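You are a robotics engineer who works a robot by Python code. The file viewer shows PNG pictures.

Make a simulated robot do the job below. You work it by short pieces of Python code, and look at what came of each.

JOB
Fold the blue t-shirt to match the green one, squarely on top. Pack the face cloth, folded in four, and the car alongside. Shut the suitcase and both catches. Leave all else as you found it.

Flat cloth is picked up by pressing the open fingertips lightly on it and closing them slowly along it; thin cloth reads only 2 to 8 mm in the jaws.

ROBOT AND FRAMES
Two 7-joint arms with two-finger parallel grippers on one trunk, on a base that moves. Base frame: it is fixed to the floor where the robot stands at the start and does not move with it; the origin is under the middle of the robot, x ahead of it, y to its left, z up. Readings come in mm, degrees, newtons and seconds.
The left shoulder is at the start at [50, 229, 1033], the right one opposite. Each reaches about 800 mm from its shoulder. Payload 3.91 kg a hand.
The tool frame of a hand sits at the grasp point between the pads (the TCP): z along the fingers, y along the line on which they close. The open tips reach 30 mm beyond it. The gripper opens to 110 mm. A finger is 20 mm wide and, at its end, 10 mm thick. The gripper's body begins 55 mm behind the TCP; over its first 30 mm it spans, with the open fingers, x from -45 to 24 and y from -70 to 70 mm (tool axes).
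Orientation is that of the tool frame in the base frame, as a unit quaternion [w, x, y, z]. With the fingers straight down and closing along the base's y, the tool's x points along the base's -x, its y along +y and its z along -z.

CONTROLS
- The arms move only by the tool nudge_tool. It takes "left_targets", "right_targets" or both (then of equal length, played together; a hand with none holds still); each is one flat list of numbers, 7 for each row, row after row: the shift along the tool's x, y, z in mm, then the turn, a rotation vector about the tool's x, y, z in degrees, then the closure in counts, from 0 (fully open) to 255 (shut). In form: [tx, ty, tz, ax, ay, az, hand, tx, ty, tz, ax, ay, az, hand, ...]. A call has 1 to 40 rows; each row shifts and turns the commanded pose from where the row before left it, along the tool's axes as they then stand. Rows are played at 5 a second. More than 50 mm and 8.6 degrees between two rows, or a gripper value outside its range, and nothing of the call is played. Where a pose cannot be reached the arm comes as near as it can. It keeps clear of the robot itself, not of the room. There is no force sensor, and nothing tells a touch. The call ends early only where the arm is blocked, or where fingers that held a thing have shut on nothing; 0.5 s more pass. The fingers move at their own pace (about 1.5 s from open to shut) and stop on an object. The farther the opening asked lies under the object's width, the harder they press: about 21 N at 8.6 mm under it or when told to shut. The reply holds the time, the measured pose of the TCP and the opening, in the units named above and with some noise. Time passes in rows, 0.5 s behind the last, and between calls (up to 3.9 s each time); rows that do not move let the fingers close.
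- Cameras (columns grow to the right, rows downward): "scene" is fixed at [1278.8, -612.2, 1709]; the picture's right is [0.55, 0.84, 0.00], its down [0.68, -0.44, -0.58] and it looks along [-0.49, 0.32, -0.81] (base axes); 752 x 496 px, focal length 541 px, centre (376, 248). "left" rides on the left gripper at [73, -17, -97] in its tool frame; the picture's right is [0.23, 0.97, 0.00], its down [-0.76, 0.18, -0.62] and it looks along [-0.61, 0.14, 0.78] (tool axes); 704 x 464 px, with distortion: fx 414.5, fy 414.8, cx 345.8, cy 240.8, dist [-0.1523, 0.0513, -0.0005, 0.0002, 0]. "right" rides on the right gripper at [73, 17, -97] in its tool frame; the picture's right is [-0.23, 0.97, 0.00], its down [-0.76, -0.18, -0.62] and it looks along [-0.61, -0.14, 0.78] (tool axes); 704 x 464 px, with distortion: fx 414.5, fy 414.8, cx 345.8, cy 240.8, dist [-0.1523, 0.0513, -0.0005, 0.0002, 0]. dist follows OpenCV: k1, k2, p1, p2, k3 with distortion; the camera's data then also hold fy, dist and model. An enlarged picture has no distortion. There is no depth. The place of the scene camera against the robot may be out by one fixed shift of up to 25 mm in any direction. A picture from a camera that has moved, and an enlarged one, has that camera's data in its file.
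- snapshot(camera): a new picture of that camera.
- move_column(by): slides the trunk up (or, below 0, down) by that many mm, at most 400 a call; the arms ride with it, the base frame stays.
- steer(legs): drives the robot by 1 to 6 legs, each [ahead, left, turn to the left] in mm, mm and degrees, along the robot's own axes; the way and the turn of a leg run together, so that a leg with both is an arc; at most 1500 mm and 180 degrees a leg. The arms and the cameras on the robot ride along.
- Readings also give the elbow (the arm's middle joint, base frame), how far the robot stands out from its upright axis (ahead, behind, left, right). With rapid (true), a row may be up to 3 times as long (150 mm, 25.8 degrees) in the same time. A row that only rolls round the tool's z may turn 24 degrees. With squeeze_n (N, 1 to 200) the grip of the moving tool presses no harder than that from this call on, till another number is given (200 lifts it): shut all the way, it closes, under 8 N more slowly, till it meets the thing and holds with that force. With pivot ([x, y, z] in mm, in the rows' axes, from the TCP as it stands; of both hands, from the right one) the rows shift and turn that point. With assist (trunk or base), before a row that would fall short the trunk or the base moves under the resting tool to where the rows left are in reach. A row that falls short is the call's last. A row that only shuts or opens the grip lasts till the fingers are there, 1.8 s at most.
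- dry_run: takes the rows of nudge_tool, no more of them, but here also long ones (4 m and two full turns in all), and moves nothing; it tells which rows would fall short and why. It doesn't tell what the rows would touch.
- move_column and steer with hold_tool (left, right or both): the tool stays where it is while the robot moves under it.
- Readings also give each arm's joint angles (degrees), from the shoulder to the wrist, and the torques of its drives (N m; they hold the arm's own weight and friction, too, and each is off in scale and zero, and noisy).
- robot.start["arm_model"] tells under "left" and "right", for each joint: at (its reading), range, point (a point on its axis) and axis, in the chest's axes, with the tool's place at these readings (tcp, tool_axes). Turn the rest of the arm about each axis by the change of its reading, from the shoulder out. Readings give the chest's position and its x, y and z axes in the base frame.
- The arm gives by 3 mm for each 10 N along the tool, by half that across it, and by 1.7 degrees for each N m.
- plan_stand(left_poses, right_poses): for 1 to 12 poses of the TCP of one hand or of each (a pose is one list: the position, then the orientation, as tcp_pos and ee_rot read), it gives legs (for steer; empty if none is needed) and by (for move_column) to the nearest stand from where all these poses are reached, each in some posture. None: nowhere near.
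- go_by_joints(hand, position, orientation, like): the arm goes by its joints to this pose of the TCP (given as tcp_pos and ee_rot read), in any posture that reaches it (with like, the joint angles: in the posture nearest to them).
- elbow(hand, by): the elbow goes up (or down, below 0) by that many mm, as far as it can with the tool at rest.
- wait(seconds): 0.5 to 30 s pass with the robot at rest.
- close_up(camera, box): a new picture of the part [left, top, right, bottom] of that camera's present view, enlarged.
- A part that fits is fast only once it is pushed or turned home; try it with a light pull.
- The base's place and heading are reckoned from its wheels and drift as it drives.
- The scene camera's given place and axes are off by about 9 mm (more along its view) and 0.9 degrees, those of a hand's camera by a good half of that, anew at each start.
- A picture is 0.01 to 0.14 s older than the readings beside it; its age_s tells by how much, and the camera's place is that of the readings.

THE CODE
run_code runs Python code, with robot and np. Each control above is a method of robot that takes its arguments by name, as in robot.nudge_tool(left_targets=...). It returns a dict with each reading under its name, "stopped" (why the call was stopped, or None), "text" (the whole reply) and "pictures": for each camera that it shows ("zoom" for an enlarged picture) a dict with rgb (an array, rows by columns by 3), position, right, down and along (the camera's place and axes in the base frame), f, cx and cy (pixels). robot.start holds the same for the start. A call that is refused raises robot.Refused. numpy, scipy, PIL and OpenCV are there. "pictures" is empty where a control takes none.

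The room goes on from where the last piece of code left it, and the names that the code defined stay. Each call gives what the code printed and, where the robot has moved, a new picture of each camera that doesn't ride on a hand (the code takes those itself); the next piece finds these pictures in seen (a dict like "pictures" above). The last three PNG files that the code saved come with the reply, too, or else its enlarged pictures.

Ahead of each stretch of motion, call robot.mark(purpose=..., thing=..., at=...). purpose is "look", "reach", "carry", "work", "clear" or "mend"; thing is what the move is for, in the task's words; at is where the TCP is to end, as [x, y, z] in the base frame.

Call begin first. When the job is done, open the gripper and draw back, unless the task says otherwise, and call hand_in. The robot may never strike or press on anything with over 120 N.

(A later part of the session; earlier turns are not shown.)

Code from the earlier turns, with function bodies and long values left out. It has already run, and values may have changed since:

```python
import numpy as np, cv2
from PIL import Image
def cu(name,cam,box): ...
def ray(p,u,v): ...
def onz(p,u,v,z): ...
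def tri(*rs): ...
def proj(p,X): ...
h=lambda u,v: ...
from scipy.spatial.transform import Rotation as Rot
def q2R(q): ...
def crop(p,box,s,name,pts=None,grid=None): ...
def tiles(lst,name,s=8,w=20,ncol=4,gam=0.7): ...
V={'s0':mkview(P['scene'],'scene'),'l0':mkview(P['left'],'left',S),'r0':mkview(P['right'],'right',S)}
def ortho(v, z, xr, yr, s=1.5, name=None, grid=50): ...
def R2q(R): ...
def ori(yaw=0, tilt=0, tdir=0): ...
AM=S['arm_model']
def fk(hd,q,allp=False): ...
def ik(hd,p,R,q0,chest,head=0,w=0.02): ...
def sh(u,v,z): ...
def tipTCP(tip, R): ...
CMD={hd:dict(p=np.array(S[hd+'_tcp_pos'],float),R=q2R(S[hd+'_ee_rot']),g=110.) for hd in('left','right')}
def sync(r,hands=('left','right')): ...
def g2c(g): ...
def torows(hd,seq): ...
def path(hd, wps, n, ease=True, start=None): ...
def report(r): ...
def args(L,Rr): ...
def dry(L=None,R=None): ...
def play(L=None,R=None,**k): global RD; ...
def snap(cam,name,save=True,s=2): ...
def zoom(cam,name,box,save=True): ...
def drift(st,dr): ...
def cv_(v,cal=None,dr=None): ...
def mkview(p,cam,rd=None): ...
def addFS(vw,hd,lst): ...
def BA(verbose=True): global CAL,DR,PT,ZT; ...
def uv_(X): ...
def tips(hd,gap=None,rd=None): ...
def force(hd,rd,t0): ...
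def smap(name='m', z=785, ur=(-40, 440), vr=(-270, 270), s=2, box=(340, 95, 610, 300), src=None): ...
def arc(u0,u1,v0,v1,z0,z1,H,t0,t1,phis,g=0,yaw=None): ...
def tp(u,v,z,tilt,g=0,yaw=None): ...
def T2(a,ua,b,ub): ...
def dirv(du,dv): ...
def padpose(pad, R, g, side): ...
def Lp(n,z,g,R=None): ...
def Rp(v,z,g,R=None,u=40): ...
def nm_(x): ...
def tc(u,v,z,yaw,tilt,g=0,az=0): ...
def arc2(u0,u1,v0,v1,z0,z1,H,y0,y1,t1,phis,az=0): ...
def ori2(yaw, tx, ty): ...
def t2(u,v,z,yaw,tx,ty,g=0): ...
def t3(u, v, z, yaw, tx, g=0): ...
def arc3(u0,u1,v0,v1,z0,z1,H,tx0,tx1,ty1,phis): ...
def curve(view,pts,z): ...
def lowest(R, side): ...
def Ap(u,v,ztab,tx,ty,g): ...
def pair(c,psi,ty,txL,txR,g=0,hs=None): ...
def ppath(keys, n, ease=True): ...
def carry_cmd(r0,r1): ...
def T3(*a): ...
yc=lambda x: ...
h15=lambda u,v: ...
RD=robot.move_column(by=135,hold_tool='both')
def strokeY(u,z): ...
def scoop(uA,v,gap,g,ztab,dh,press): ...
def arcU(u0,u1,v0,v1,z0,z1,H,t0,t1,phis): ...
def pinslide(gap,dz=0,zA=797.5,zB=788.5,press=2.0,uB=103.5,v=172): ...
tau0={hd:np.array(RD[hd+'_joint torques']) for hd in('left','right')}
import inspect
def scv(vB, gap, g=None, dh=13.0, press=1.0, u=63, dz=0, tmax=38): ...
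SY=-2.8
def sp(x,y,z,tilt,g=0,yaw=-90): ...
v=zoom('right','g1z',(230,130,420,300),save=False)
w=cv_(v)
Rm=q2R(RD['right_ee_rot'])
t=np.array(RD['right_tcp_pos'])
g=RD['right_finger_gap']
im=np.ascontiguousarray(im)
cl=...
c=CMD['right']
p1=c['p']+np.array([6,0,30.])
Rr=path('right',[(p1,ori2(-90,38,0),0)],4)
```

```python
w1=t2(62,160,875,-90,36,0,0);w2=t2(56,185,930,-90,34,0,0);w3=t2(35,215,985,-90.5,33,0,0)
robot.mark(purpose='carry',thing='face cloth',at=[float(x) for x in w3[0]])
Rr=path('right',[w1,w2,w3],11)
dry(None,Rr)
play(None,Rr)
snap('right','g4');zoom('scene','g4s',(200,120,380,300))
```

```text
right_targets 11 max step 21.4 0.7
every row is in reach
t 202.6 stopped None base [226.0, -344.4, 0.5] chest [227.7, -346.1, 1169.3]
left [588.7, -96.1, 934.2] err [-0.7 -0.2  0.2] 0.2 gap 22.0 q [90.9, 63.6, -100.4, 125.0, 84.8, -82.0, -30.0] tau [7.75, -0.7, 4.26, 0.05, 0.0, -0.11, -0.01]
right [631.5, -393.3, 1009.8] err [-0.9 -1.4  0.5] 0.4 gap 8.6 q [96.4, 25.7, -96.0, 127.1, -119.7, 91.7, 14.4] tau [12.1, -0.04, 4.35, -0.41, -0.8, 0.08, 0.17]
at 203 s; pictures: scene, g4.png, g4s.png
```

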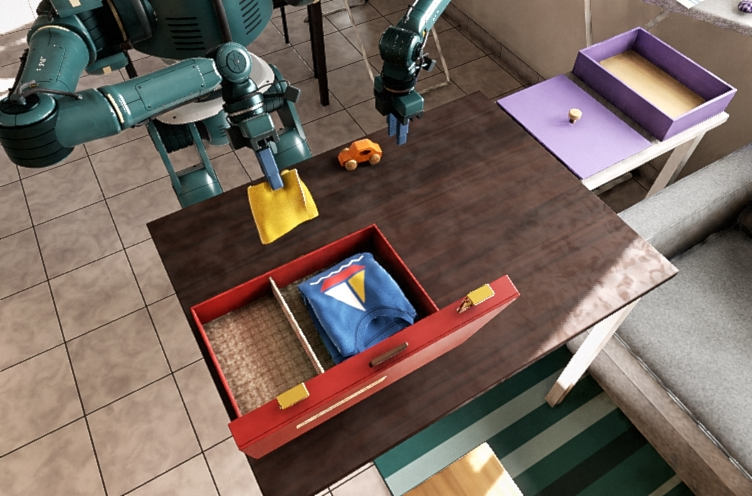

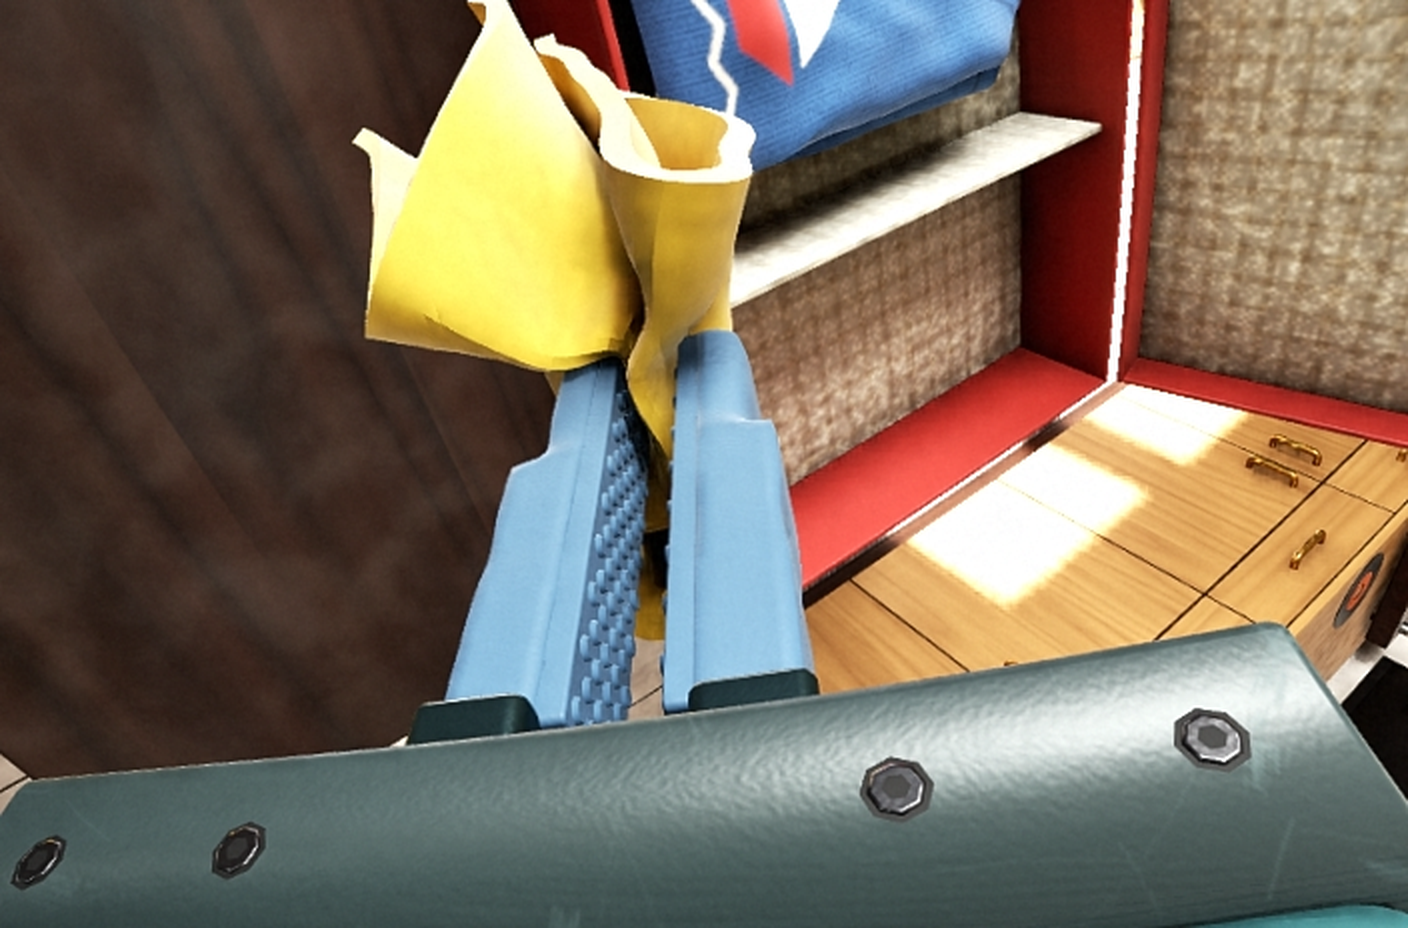

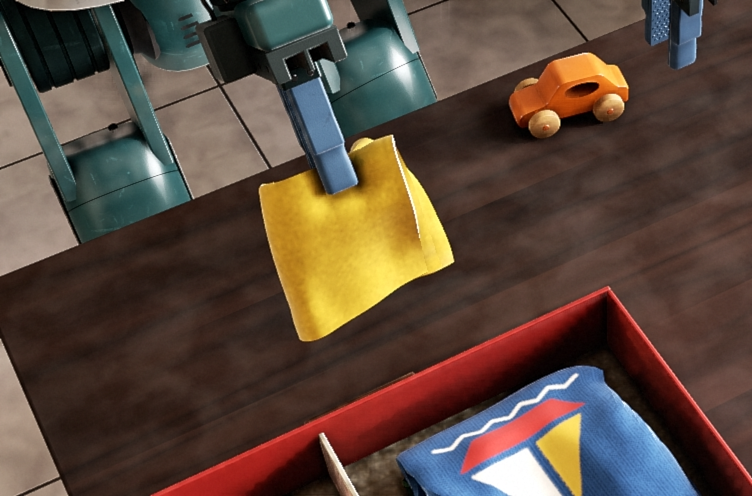

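```python
tp=tips('right').mean(0);print('tips',tp)
for nm,s_,hh in (('l2 far',(453,262),(475,3)),('l4 far',(426,273),(545,38)),('up near',(393,136),(750,175)),('bot near',(358,141),(368,338))):
    r_=T3('g4s',s_,'g4',h(*hh));print(nm,r_)
w=cv_(V['g4'])
for p,z in (((1022,349),786),((1112,381),855),((1101,127),842),((1020,112),842),((1022,175),786),((805,587),855),((790,484),786)):
    print(p,onz(w,*h(*p),z))
ws=cv_(V['g4s'])
for p in ((305,340),(262,186)):
    print([onz(ws,*p,z) for z in (880,890,900,980,990,1000)])
snap('left','l4')
```

```text
tips [ 647.5 -393.5  985.4]
l2 far (array([ 669. , -332.6,  890.1]), [1.5, 1.5])
l4 far (array([ 677. , -350.2,  899.9]), [4.9, 4.9])
up near (array([ 653.4, -353.3, 1014.9]), [0.4, 0.4])
bot near (array([ 608.2, -363.1,  976.8]), [2.1, 2.1])
(1022, 349) [ 972.4 -625.9  786. ]
(1112, 381) [ 970.6 -621.8  855. ]
(1101, 127) [ 971.  -473.1  842. ]
(1020, 112) [ 909.8 -446.3  842. ]
(1022, 175) [ 976.8 -510.1  786. ]
(805, 587) [ 735.5 -612.   855. ]
(790, 484) [ 779.5 -614.3  786. ]
[array([ 666.9, -446.8,  880. ]), array([ 674.5, -448.5,  890. ]), array([ 682.1, -450.3,  900. ]), array([ 742.5, -464.3,  980. ]), array([ 750.1, -466.1,  990. ]), array([ 757.7, -467.8, 1000. ])]
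[array([ 521.5, -411.6,  880. ]), array([ 530.8, -413.8,  890. ]), array([ 540.1, -416. ,  900. ]), array([ 614.7, -433.4,  980. ]), array([ 624.1, -435.6,  990. ]), array([ 633.4, -437.8, 1000. ])]
at 203 s; pictures: l4.png
```

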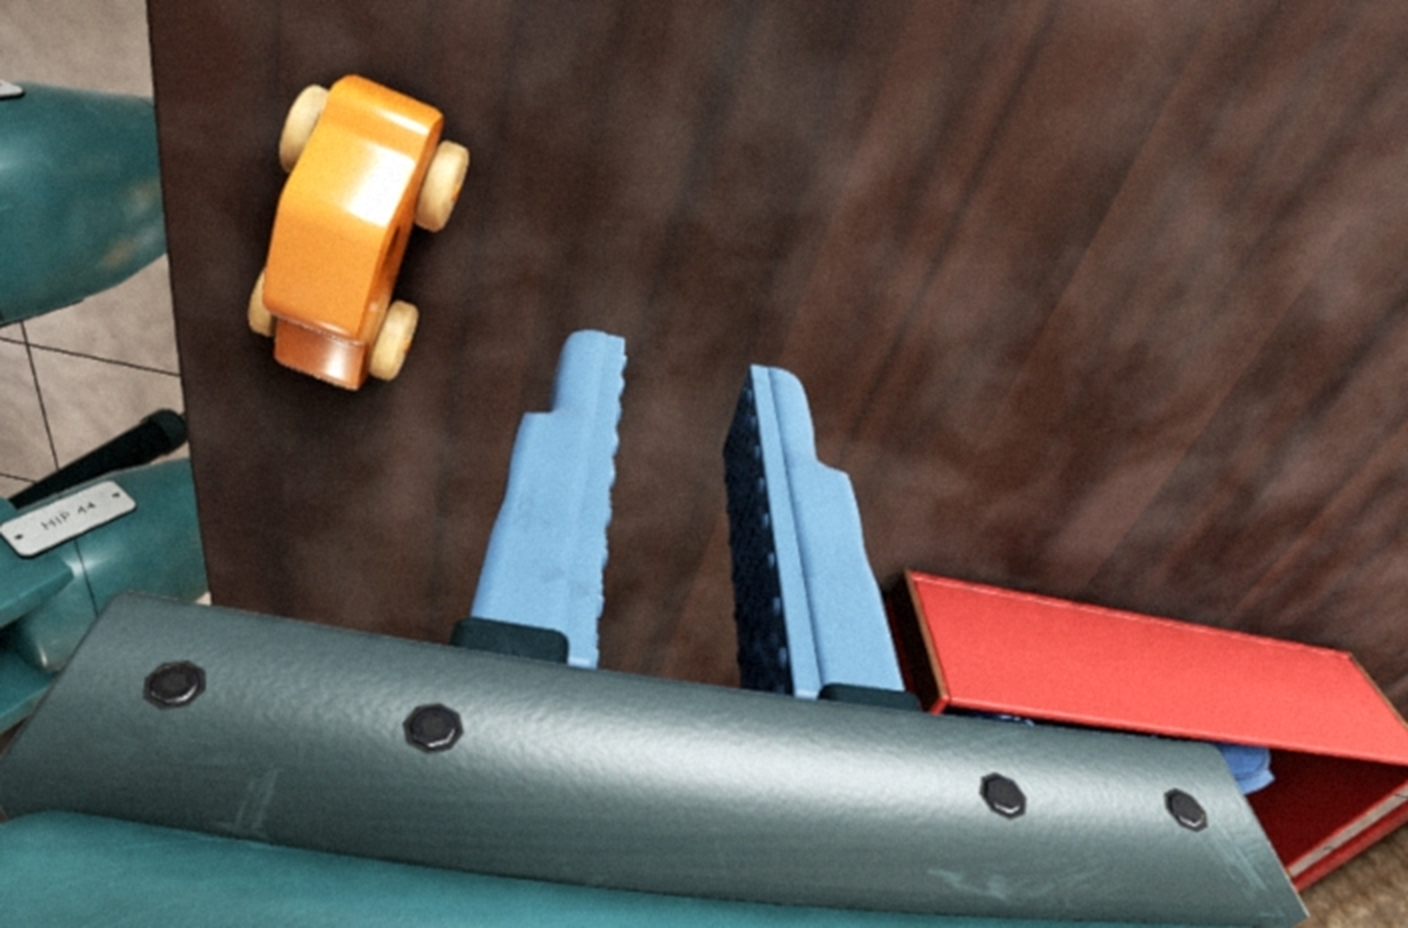

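```python
def yc(x): return -550-(x-900)*0.049
W=[sp(770,-490,992,33),sp(885,yc(885),975,34),sp(925,yc(925),930,35),sp(928,yc(928),900,35)]
robot.mark(purpose='carry',thing='face cloth',at=[float(x) for x in sp(835,yc(835),796,28)[0]])
Rr=path('right',W,17)
dry(None,Rr)
play(None,Rr)
snap('right','g5');zoom('scene','g5s',(160,240,360,440))
```

```text
right_targets 17 max step 30.3 0.4
every row is in reach
t 206.8 stopped None base [226.0, -344.4, 0.5] chest [227.5, -346.3, 1170.2]
left [588.7, -96.2, 934.3] err [-0.7 -0.3  0.3] 0.2 gap 22.0 q [90.8, 63.6, -100.4, 124.9, 84.7, -81.9, -29.9] tau [7.66, -0.32, 4.06, 0.02, -0.01, -0.03, -0.04]
right [911.3, -550.7, 923.7] err [-0.1 -0.1 -0.1] 0.4 gap 8.6 q [83.9, 30.3, -97.0, 67.0, -118.2, 53.6, -38.3] tau [17.64, 0.56, 4.74, -0.71, -0.37, -0.45, 0.11]
at 207 s; pictures: scene, g5.png, g5s.png
```

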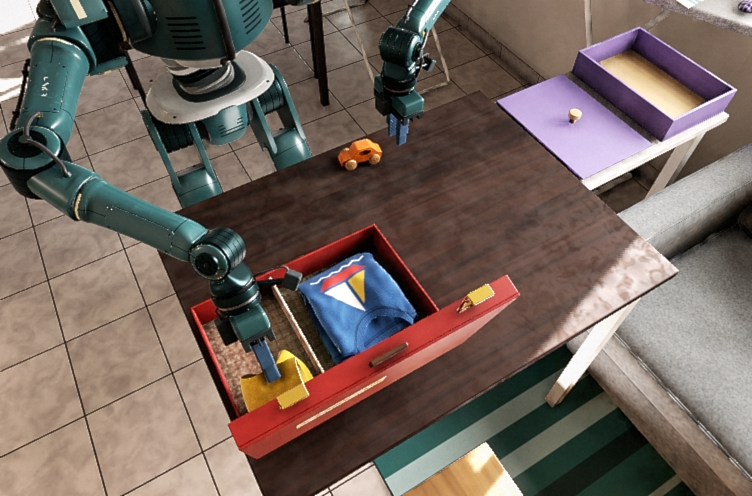

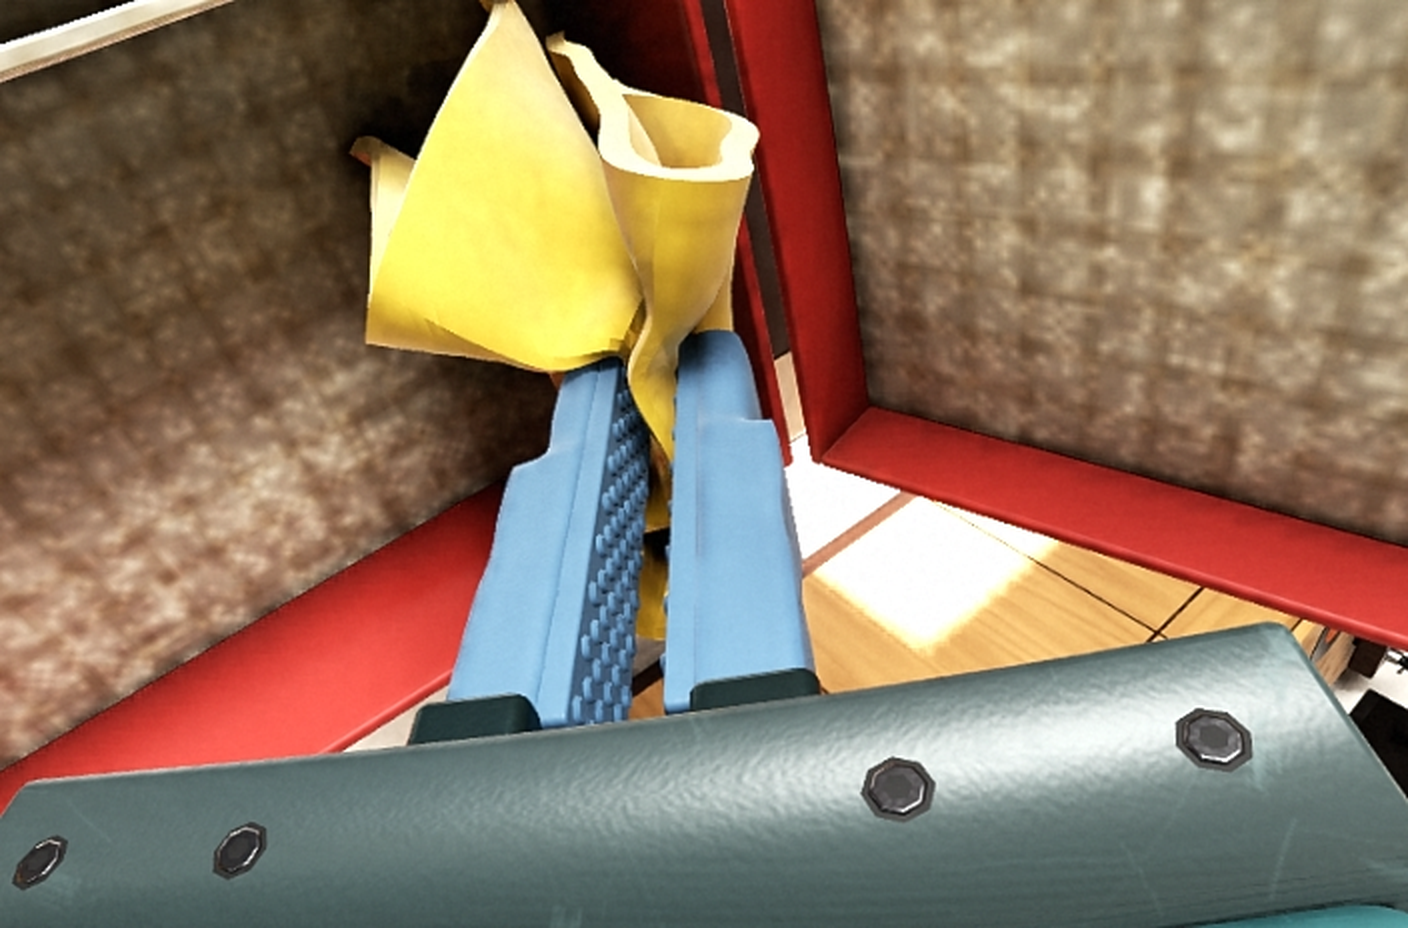

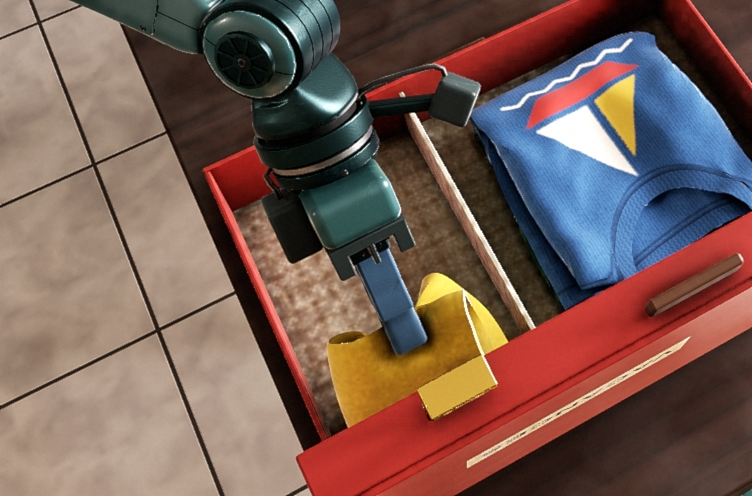

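```python
W=[sp(x,yc(x)+dy,z,t) for x,z,t,dy in ((946,904,35,0),(943,889,35,0),(922,876,34,0),(896,856,32,0),(867,832,27,0),(845,814,22,0))]
Rr=path('right',W,16)
dry(None,Rr)
play(None,Rr)
snap('right','g6');zoom('scene','g6s',(160,240,360,440))
```

```text
right_targets 16 max step 12.1 1.6
every row is in reach
t 210.7 stopped None base [226.0, -344.4, 0.5] chest [227.7, -346.0, 1169.1]
left [588.6, -96.2, 934.3] err [-0.8 -0.3  0.3] 0.2 gap 22.0 q [92.1, 63.5, -101.6, 125.0, 85.1, -81.5, -29.9] tau [7.81, -0.34, 4.38, 0.04, 0.0, -0.06, -0.02]
right [834.1, -547.2, 840.4] err [-0.  -0.4 -0.5] 0.2 gap 8.3 q [79.1, 33.6, -101.1, 75.4, -113.8, 57.1, -35.0] tau [16.04, 1.45, 4.73, 0.04, -0.15, -0.21, 0.06]
at 211 s; pictures: scene, g6.png, g6s.png
```

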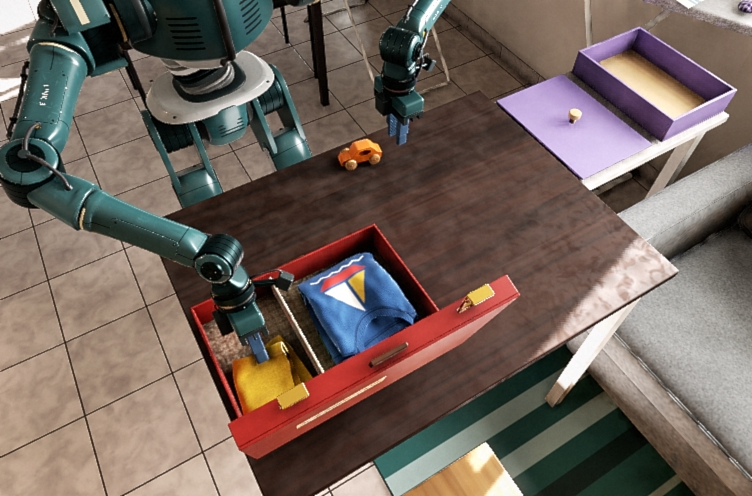

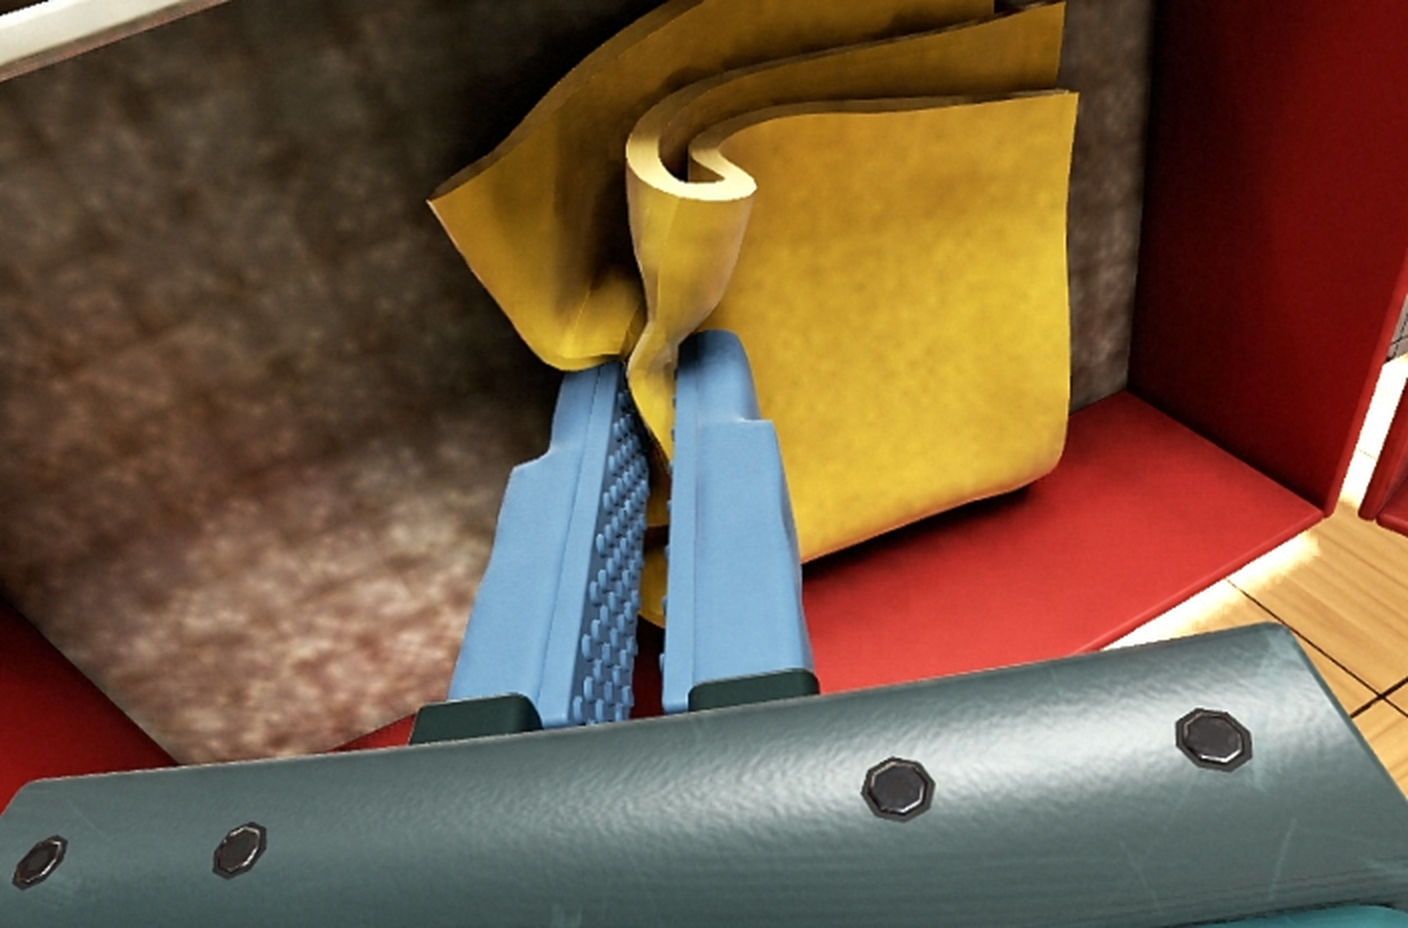

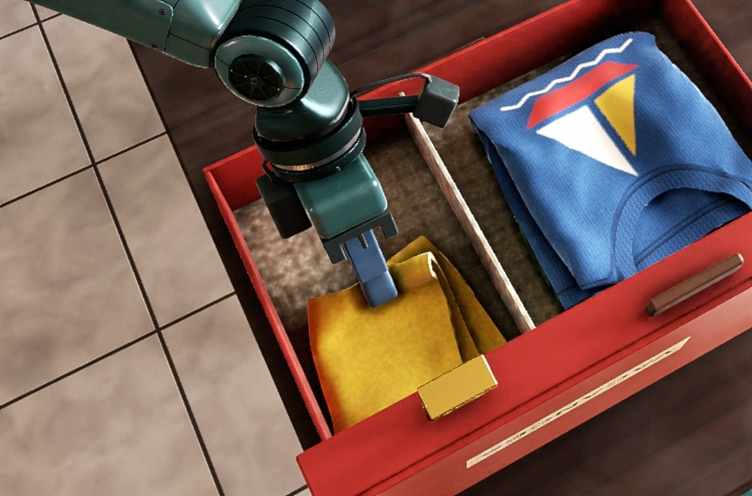

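```python
w=cv_(V['g6'])
for p,z in (((1077,93),796),((1063,3),793),((1055,470),805),((995,10),790),((1128,390),786),((1153,0),786)):
    print(p,onz(w,*h(*p),z))
e=sp(836,yc(836)+3,797,18)
Rr=path('right',[e],3)
# open with the upper pad at rest
Re=e[1];padU=e[0]+Re@np.array([0,8.5/2,29.])
def rel(g,dx=0,dz=0,t=18):
    R=ori(SY-90,t,SY);return padpose(padU+np.array([dx,0,dz]),R,g,+1)
Rr+=[rel(15,0,2),rel(22,0,4.5,17),rel(30,0,7,16),rel(36,-1,9,15)]
for r_ in Rr:
    print((r_[0]+r_[1]@np.array([0,-max(r_[2],8.5)/2,29.]))[[0,2]],(r_[0]+r_[1]@np.array([0,-64,-55.]))[[0,2]],(r_[0]+r_[1]@np.array([0,-64,-85.]))[[0,2]])
play(None,Rr)
print(force('right',RD,tau0['right']))
snap('right','g7');zoom('scene','g7s',(160,240,360,440))
```

```text
(1077, 93) [ 947.7 -532.7  796. ]
(1063, 3) [ 947.5 -515.2  793. ]
(1055, 470) [ 932.6 -620.4  805. ]
(995, 10) [ 933.4 -513.   790. ]
(1128, 390) [ 975.6 -626.4  786. ]
(1153, 0) [ 978.8 -523.   786. ]
[838.4 807.4] [752.8 864.7] [742.1 892.8]
[834.7 800.6] [750.7 860.3] [740.9 888.7]
[832.  795.7] [749.3 857.1] [740.  885.6]
[825.8 795.7] [746.2 858.1] [736.9 886.6]
[819.  796.4] [743.9 861.2] [735.1 889.9]
[811.2 797. ] [741.1 864.3] [732.8 893.1]
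[804.3 798. ] [738.2 867.2] [730.5 896.2]
t 212.5 stopped None base [226.0, -344.4, 0.5] chest [227.7, -346.0, 1169.1]
left [588.6, -96.1, 934.3] err [-0.8 -0.2  0.3] 0.2 gap 22.0 q [92.1, 63.5, -101.6, 125.0, 85.1, -81.5, -29.9] tau [7.78, -0.5, 4.15, 0.0, -0.03, -0.05, -0.03]
right [814.1, -543.1, 830.7] err [-0.1 -0.3  0. ] 0.4 gap 35.6 q [78.4, 33.0, -100.3, 74.5, -107.4, 61.3, -38.5] tau [15.69, 1.15, 3.99, 0.77, -0.15, -0.08, 0.1]
[ 2.2  2.6 -5. ]
at 212 s; pictures: scene, g7.png, g7s.png
```

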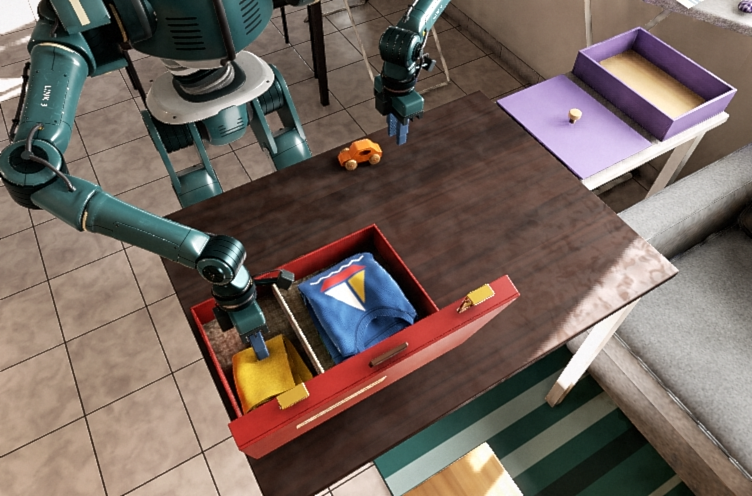

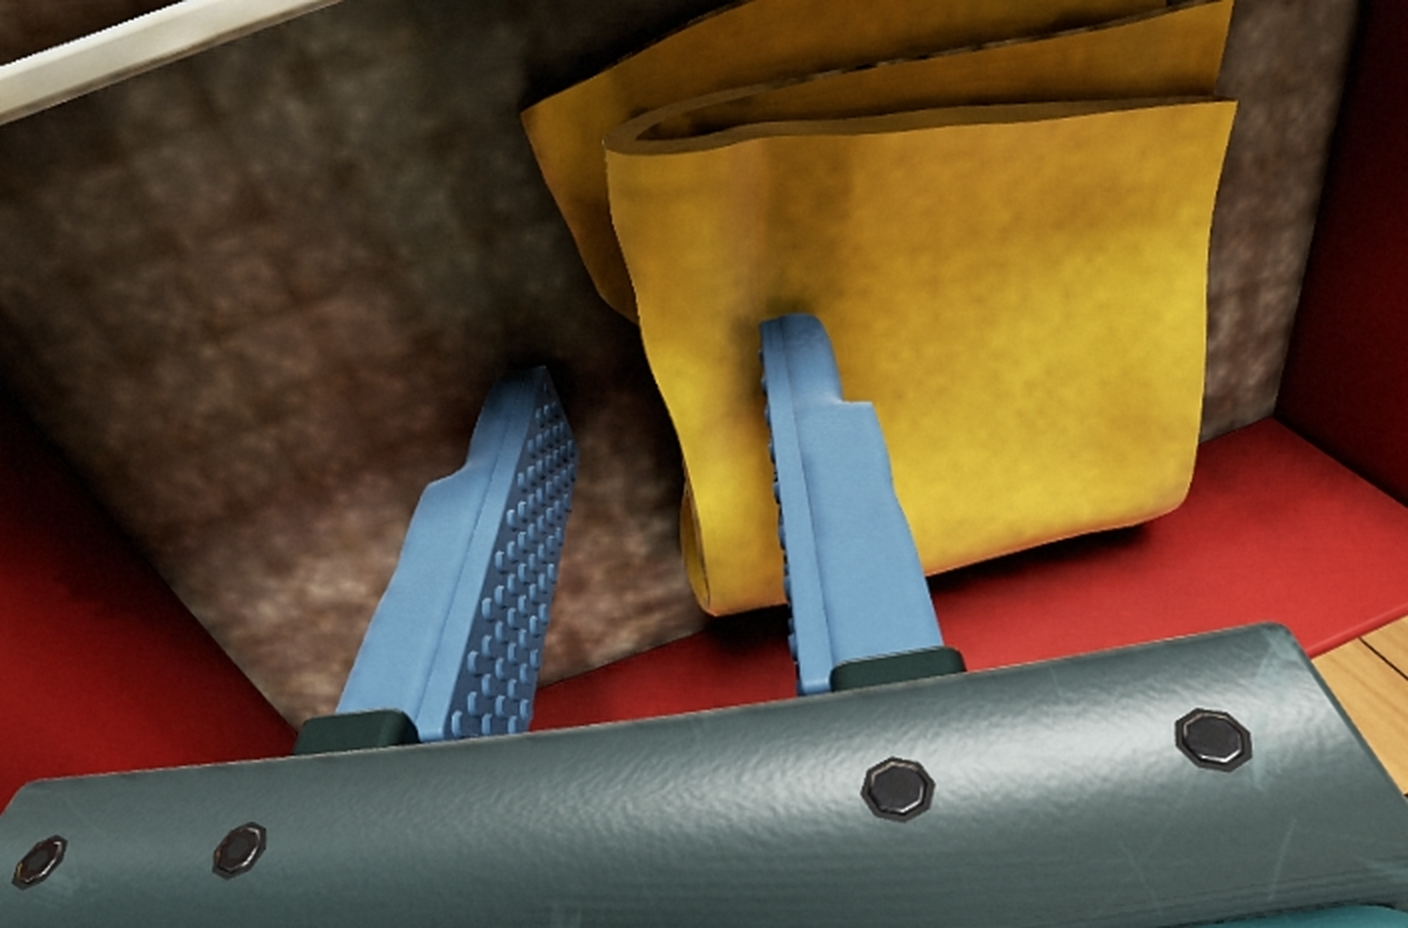

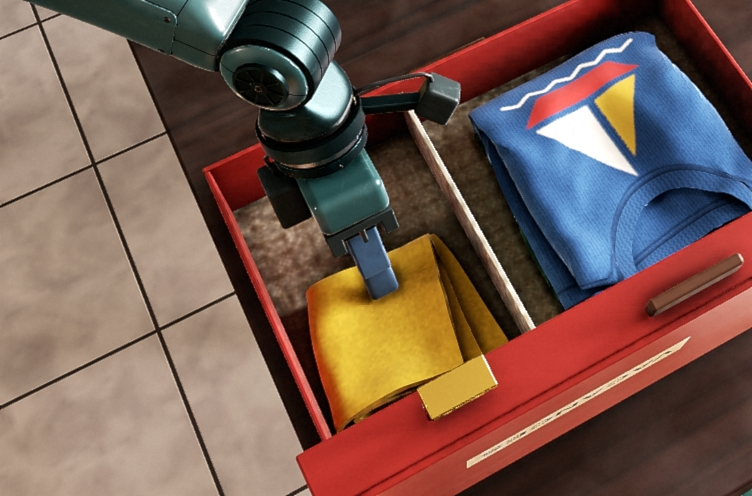

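```python
print(RD['stands out'],RD['chest position'],robot.start['chest position'])
for i in range(7): print(AM['right']['point'][i],AM['right']['range'][i])
print(AM['right']['tcp'])
zoom('scene','car_s',(330,130,392,180))
ortho(V['car_s'],836,(430,540),(-180,-50),s=6,name='o1.png',grid=20)
ortho(V['l4'],836,(430,540),(-180,-50),s=6,name='o2.png',grid=20)
```

```text
[620.0, 300.0, 560.0, 450.0] [227.7, -346.0, 1169.1] [0.1, -0.0, 1033.2]
[50.0, -164.6, 0.0] [-66.0, 170.0]
[50.0, -229.0, 0.0] [-23.0, 147.0]
[113.8, -290.7, 27.8] [-147.0, 147.0]
[274.7, -419.7, 98.1] [2.0, 144.0]
[322.7, -336.7, 118.7] [-164.0, 164.0]
[388.1, -145.5, 146.7] [-115.0, 115.0]
[388.3, -145.3, 91.8] [-172.0, 172.0]
[388.6, -144.8, -43.2]
at 212 s; pictures: car_s.png, o1.png, o2.png
```

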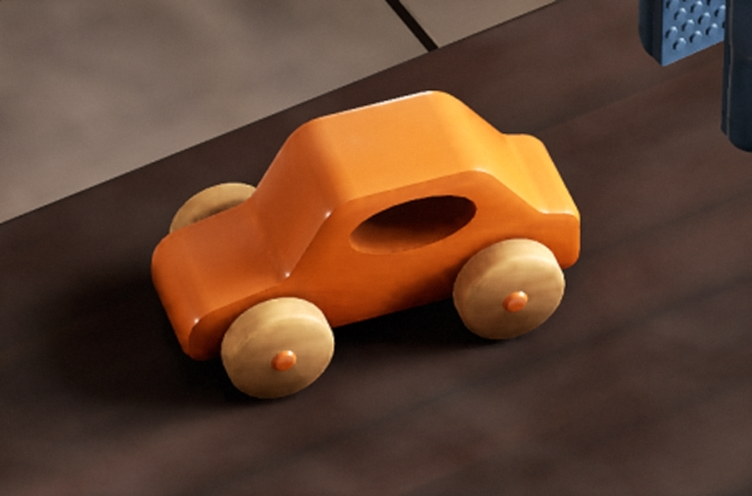

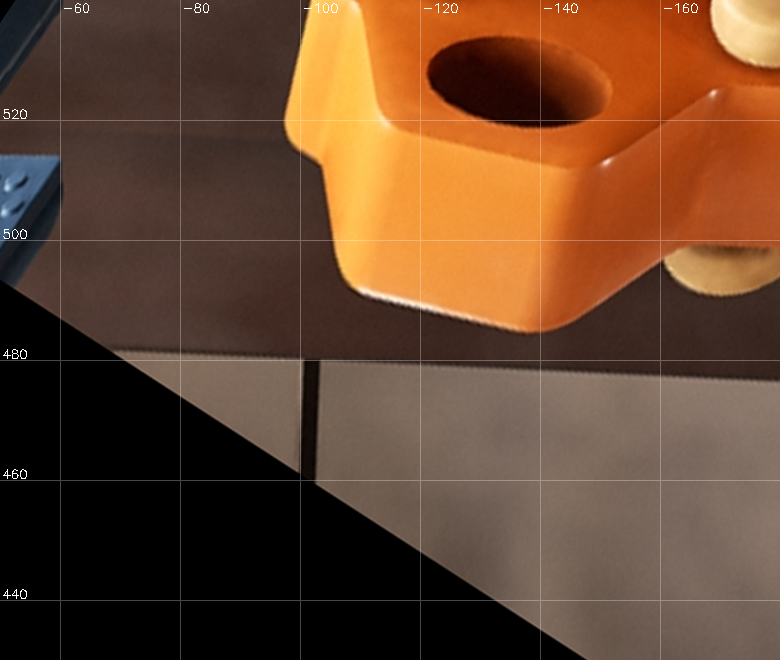

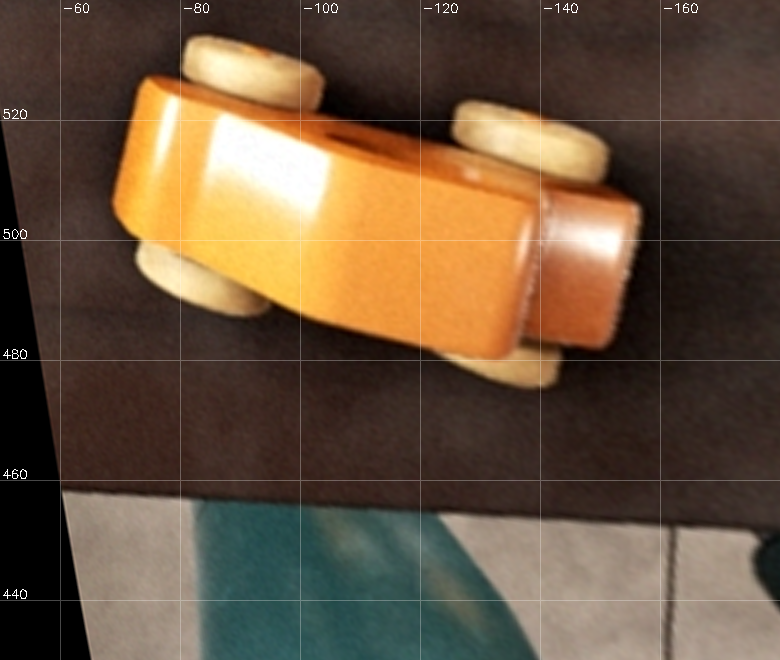

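```python
zoom('left','car_l',(60,25,330,205))
zoom('scene','lid_s',(330,260,530,400))
```

```text
at 212 s; pictures: car_l.png, lid_s.png
```

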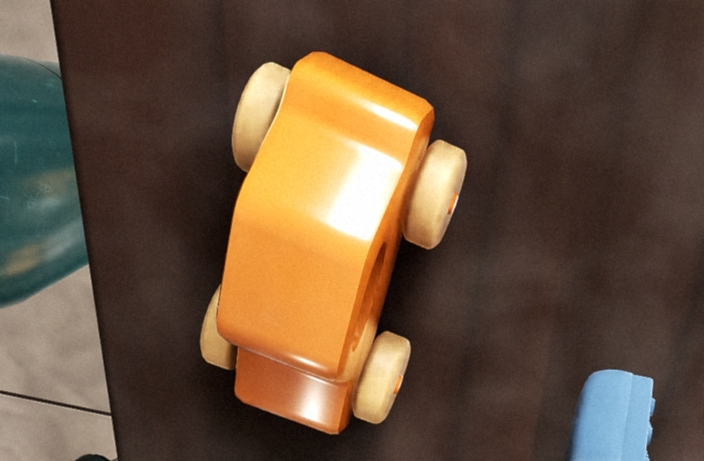

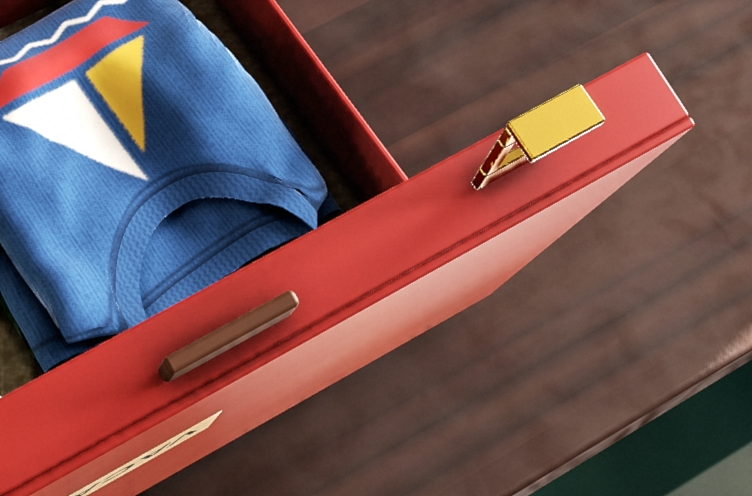

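```python
for nm,a_,b_ in (('front hub',(284,360),(399,385)),('rear hub',(516,301),(455,203)),('roof fr',(345,200),(340,360)),('roof fl',(310,122),(218,325)),('roof rr',(478,170),(368,250)),('roof rl',(438,91),(235,205)),('tail r',(575,213),(430,112)),('tail l',(533,136),(305,55))):
    print(nm,T3('car_s',a_,'car_l',b_))
def hz(yaw,pitch,roll=0):
    # fingers toward azimuth yaw, pitched down by pitch; closing horizontally, camera on top
    return Rot.from_euler('z',yaw,degrees=True).as_matrix()@ori(180+roll,90-pitch,0)
print(hz(0,0),ori(0,90,0))
q=np.array(RD['right_joint angles'])
for by in (-346,-280,-210):
  for cz in (1169,1100):
    ch=np.array([227.7,by,cz])
    print('base y',by,cz)
    for tl in (0,15,28):
        R=ori(-103,tl,77);p=np.array([497,-120,806.])-R@np.array([0,0,29.]);print(' car',tl,ik('right',p,R,q,ch,.5))
    yw=np.degrees(np.arctan2(-437-(by-229),773))
    for pt in (0,10,20):
        R=Rot.from_euler('z',yw,degrees=True).as_matrix()@ori(0,90-pt,0);p=np.array([1070,-437,1122.])-R@np.array([0,0,18.]);print(' tab',pt,ik('right',p,R,q,ch,.5))
```

```text
front hub (array([ 510.7, -164.2,  795.1]), [1.1, 1.1])
rear hub (array([ 524.3, -108.3,  794.9]), [0.9, 0.9])
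roof fr (array([ 504. , -140.9,  827.4]), [0.3, 0.3])
roof fl (array([ 478.2, -135.5,  829.7]), [0.9, 0.9])
roof rr (array([ 512.1, -110.4,  828.1]), [0.5, 0.5])
roof rl (array([ 485.4, -105.1,  829.8]), [1.2, 1.2])
tail r (array([518.3, -85.8, 805.3]), [1.2, 1.2])
tail l (array([490.8, -79.8, 804.7]), [1.3, 1.3])
[[ 0. -0.  1.]
 [-0. -1.  0.]
 [ 1. -0. -0.]] [[-0.  0.  1.]
 [ 0.  1.  0.]
 [-1.  0. -0.]]
base y -346 1169
 car 0 (array([  57. ,  -21. ,  -90. ,   76.1, -123. ,   90.6,   19.4]), 11.9, 3.2, array([ 515.2, -442.8, 1015.2]))
 car 15 (array([  63. ,  -15.5,  -97.4,   86. , -122.8,   75.2,   28. ]), 0.0, 0.0, array([ 539.2, -470.4, 1033.7]))
 car 28 (array([  53.1,   -6.7,  -93.1,   95.9, -138.8,   69.8,   27.1]), 0.0, 0.0, array([ 522.9, -516.5,  984.8]))
 tab 0 (array([  88. ,   -8.9, -145. ,    4. , -162. ,    4.6,  -53.2]), 15.4, 3.2, array([ 582.8, -512.3, 1142.3]))
 tab 10 (array([  98.8,    2.9, -128.9,   31.9, -146.5,   12.2,  -83.3]), 0.0, 0.0, array([ 588.3, -572. , 1204.3]))
 tab 20 (array([  94.2,    0.8, -100.5,   20.9, -104.3,   22.5, -152.7]), 0.1, 0.0, array([ 589.2, -556.6, 1188. ]))
base y -346 1100
 car 0 (array([  71.3,  -21. ,  -90. ,   81.4, -108.5,   90.2,   25.2]), 13.6, 3.7, array([ 545.9, -442.5, 1009.6]))
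 car 15 (array([  73.2,  -16.2,  -93.4,   91. , -113.9,   78.8,   31.5]), 0.0, 0.0, array([ 558.1, -466.7, 1014.5]))
 car 28 (array([  62.7,   -8.1,  -89.8,  101.6, -130.4,   75.1,   31.9]), 0.0, 0.0, array([ 549.3, -508.7,  960.6]))
 tab 0 (array([  95.5,    6.3,  -99.5,   31.9, -162. ,   15.4,  -97.3]), 2.9, 2.0, array([ 588.9, -586.3, 1126.7]))
 tab 10 (array([ 103.2,    3.1, -121.3,   29.4, -115.1,   14.2, -120.6]), 0.1, 0.0, array([ 584.3, -571.6, 1160.7]))
 tab 20 (array([  98.9,   -4.4,  -92.1,    9.9,  -95.2,   28.4, -170. ]), 2.3, 0.3, array([ 583.2, -528.4, 1147.1]))
base y -280 1169
 car 0 (array([  70.1,  -14. , -100.9,   87.6, -109.2,   83.7,   28. ]), 0.0, 0.0, array([ 555.9, -412.2, 1064.5]))
 car 15 (array([  61.9,   -3.3,  -96.5,  100.9, -125.8,   77.9,   29.7]), 0.0, 0.0, array([ 550.2, -468.6, 1021.7]))
 car 28 (array([  51.5,    5.4,  -91.9,  109. , -140.4,   71.7,   26.6]), 0.0, 0.0, array([ 522.4, -515.9,  975.3]))
 tab 0 (array([ 101.3,    3.4, -145. ,   34.3, -162. ,   19.5,  -51.8]), 8.9, 6.4, array([ 587.1, -512.9, 1213.6]))
 tab 10 (array([  99.8,   11. , -125.3,   38.6, -152.9,   16.1,  -81.3]), 0.0, 0.0, array([ 584.9, -548.9, 1210.1]))
 tab 20 (array([  97.3,    9.8, -109.2,   30.9, -109.7,   22.3, -138.2]), 0.1, 0.0, array([ 587. , -539.8, 1201.7]))
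base y -280 1100
 car 0 (array([ 80.8, -14.2, -96.9,  92.3, -99.1,  85.8,  30.9]), 0.0, 0.0, array([ 570.2, -410.6, 1050.3]))
 car 15 (array([  72.5,   -4.4,  -93. ,  105.9, -115.6,   80.7,   34.1]), 0.0, 0.0, array([ 572.3, -462.5, 1006.6]))
 car 28 (array([  61.4,    3.7,  -88.9,  114.9, -131.3,   77. ,   32.1]), 0.0, 0.0, array([ 552.6, -506.4,  951.6]))
 tab 0 (array([  97.4,   13.9, -102.8,   38.5, -162. ,   18.6,  -94.3]), 3.4, 2.7, array([ 583.8, -561.6, 1134.9]))
 tab 10 (array([ 106.9,    9.6, -128.8,   36.7, -125. ,   14.7, -104.3]), 0.0, 0.0, array([ 578.6, -542. , 1177.5]))
 tab 20 (array([ 100.3,    7. ,  -97.1,   23.6, -103.6,   29.4, -155.6]), 0.1, 0.0, array([ 585.4, -523.8, 1153.1]))
base y -210 1169
 car 0 (array([  70.2,   -1.2, -101.1,  102.9, -111.8,   84.6,   30.6]), 0.0, 0.0, array([ 569.3, -409.7, 1060.4]))
 car 15 (array([  60.9,    9.7,  -96. ,  113.9, -127.9,   78.9,   29.3]), 0.0, 0.0, array([ 548.8, -468.9, 1017. ]))
 car 28 (array([  50.5,   18.8,  -91.3,  120.4, -140.7,   70.8,   24.4]), 0.0, 0.0, array([ 511.5, -517.7,  978.1]))
 tab 0 (array([ 102.4,    9.3, -145. ,   37. , -162. ,   20.8,  -52.9]), 8.8, 6.7, array([ 584.1, -474.9, 1218.9]))
 tab 10 (array([ 100.3,   17.1, -124.9,   40.8, -154.4,   17.4,  -81.1]), 0.0, 0.0, array([ 578.7, -511.3, 1211.4]))
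 tab 20 (array([  98.5,   15.8, -112.2,   33.7, -111.7,   22.4, -133.9]), 0.1, 0.0, array([ 581.3, -502.6, 1206.4]))
base y -210 1100
 car 0 (array([  81.6,   -1.8,  -97.8,  107.6, -100.3,   85.4,   33.8]), 0.0, 0.0, array([ 584.9, -406.3, 1052.4]))
 car 15 (array([  72. ,    8.5,  -92.9,  119.2, -116.6,   81.4,   34.4]), 0.0, 0.0, array([ 574.1, -461.9, 1003.6]))
 car 28 (array([  60.8,   17.2,  -88.4,  126.8, -130.9,   76.3,   30.5]), 0.0, 0.0, array([ 544.3, -508.9,  953.3]))
 tab 0 (array([  99.2,   19.5, -107.4,   40.6, -162. ,   19.7,  -90.6]), 3.6, 2.9, array([ 576.1, -521.6, 1141.9]))
 tab 10 (array([ 107.7,   15.4, -129.5,   39. , -128.7,   15.8, -101.5]), 0.0, 0.0, array([ 572.7, -503.5, 1180.1]))
 tab 20 (array([ 101.2,   13.7,  -99.9,   27.4, -105.5,   29.6, -151.4]), 0.1, 0.0, array([ 580.8, -490.1, 1156. ]))
at 212 s; pictures: none, as the robot has not moved
```

```python
zoom('scene','rb',(90,0,390,230))
print([ (k,V[k].get('base'),V[k]['cam']) if 0 else k for k in V][:200])
print(V['rb'].keys())
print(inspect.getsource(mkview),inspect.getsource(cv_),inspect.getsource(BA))
```

```text
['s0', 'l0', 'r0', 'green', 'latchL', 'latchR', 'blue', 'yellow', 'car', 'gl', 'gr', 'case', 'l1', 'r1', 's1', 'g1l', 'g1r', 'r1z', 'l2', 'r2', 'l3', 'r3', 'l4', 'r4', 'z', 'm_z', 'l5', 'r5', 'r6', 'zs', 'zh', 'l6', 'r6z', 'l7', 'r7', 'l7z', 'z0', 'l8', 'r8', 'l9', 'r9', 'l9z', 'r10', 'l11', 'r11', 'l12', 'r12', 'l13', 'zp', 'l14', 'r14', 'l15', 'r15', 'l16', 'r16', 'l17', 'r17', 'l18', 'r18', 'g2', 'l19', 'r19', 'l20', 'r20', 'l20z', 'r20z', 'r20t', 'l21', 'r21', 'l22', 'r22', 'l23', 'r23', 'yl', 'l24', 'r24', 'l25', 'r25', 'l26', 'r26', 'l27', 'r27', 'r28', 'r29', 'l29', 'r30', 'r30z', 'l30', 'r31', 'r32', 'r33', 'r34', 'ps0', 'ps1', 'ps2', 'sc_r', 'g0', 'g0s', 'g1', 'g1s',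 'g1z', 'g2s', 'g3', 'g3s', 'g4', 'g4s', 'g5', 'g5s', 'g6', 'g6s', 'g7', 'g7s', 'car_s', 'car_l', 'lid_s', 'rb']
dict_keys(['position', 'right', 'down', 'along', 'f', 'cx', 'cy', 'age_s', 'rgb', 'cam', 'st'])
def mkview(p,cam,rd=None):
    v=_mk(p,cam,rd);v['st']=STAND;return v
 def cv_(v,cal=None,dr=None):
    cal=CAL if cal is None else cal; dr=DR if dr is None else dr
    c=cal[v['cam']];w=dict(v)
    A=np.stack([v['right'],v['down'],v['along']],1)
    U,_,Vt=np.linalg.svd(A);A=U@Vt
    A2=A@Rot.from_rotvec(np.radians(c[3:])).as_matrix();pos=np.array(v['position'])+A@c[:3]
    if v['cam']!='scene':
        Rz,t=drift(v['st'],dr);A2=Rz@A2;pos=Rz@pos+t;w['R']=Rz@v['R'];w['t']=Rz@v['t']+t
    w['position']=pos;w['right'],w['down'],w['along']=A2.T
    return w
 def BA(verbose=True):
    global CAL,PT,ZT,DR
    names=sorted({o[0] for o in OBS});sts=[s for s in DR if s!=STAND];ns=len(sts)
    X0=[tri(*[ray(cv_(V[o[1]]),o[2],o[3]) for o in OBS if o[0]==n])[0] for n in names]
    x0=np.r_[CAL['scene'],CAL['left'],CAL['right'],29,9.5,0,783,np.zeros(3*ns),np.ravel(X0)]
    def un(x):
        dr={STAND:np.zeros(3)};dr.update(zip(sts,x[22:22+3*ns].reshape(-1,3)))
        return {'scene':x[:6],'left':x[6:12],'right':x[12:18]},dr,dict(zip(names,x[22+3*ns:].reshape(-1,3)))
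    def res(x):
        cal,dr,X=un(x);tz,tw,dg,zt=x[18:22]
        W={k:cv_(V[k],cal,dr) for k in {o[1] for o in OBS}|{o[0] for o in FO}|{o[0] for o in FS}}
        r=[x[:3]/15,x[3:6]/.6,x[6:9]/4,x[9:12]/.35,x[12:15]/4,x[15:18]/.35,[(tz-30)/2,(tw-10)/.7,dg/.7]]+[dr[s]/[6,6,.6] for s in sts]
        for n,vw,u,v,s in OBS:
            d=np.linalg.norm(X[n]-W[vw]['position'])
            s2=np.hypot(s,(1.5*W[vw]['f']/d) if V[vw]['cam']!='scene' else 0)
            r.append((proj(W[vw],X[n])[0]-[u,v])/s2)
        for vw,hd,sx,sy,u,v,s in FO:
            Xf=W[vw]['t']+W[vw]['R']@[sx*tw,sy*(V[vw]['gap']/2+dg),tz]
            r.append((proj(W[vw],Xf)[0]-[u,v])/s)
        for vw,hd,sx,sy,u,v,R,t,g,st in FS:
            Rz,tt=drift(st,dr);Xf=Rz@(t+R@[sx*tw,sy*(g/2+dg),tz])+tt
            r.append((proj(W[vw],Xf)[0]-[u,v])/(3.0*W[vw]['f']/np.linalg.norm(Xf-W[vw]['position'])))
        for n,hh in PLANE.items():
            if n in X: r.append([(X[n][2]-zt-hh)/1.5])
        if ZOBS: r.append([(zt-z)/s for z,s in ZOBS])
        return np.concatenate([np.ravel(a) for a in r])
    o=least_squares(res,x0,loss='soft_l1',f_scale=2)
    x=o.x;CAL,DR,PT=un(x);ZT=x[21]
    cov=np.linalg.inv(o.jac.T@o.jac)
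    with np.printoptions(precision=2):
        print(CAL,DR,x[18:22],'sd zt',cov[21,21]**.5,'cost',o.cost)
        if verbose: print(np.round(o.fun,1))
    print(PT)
at 212 s; pictures: rb.png
```

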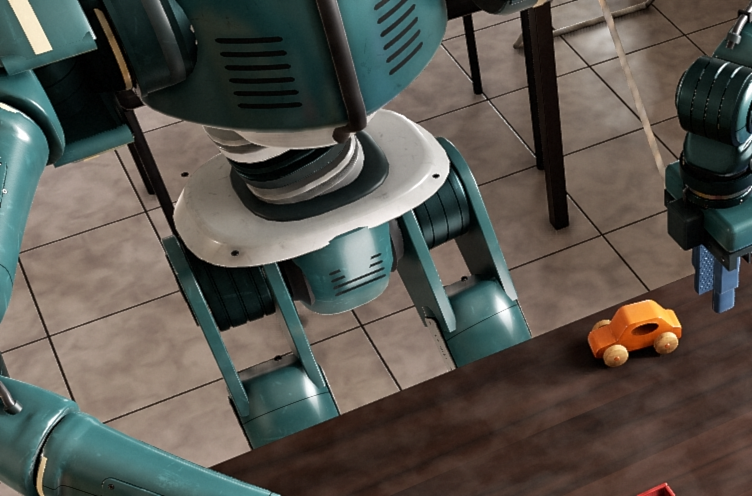

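```python
def tp_(x,y,z,yaw,tilt=0,tdir=0,g=0):
    R=ori(yaw,tilt,tdir);return (np.array([x,y,z])-R@np.array([0,0,29.]),R,g)
W=[sp(819,-543,835,14,38),sp(795,-530,895,11,44),tp_(680,-420,925,-97,5,0,50),tp_(520,-272,905,-103,0,0,56)]
Rr=path('right',W,16)
dry(None,Rr)
robot.mark(purpose='clear',thing='face cloth',at=[float(x) for x in W[1][0]])
play(None,Rr[:5])
snap('right','g8');zoom('scene','g8s',(160,240,360,440))
```

```text
right_targets 16 max step 41.9 1.7
every row is in reach
t 214.0 stopped None base [226.0, -344.4, 0.5] chest [227.8, -346.1, 1169.1]
left [588.7, -96.2, 934.3] err [-0.7 -0.3  0.3] 0.2 gap 22.0 q [92.1, 63.5, -101.6, 125.0, 85.1, -81.5, -29.9] tau [7.68, -0.58, 4.15, 0.12, -0.02, -0.05, -0.01]
right [773.5, -517.8, 933.7] err [ 0.4 -1.2  0.3] 0.6 gap 43.9 q [88.2, 36.5, -96.1, 88.0, -99.3, 76.9, -33.2] tau [15.11, 0.21, 5.09, -0.34, -0.05, -0.13, -0.03]
at 214 s; pictures: scene, g8.png, g8s.png
```

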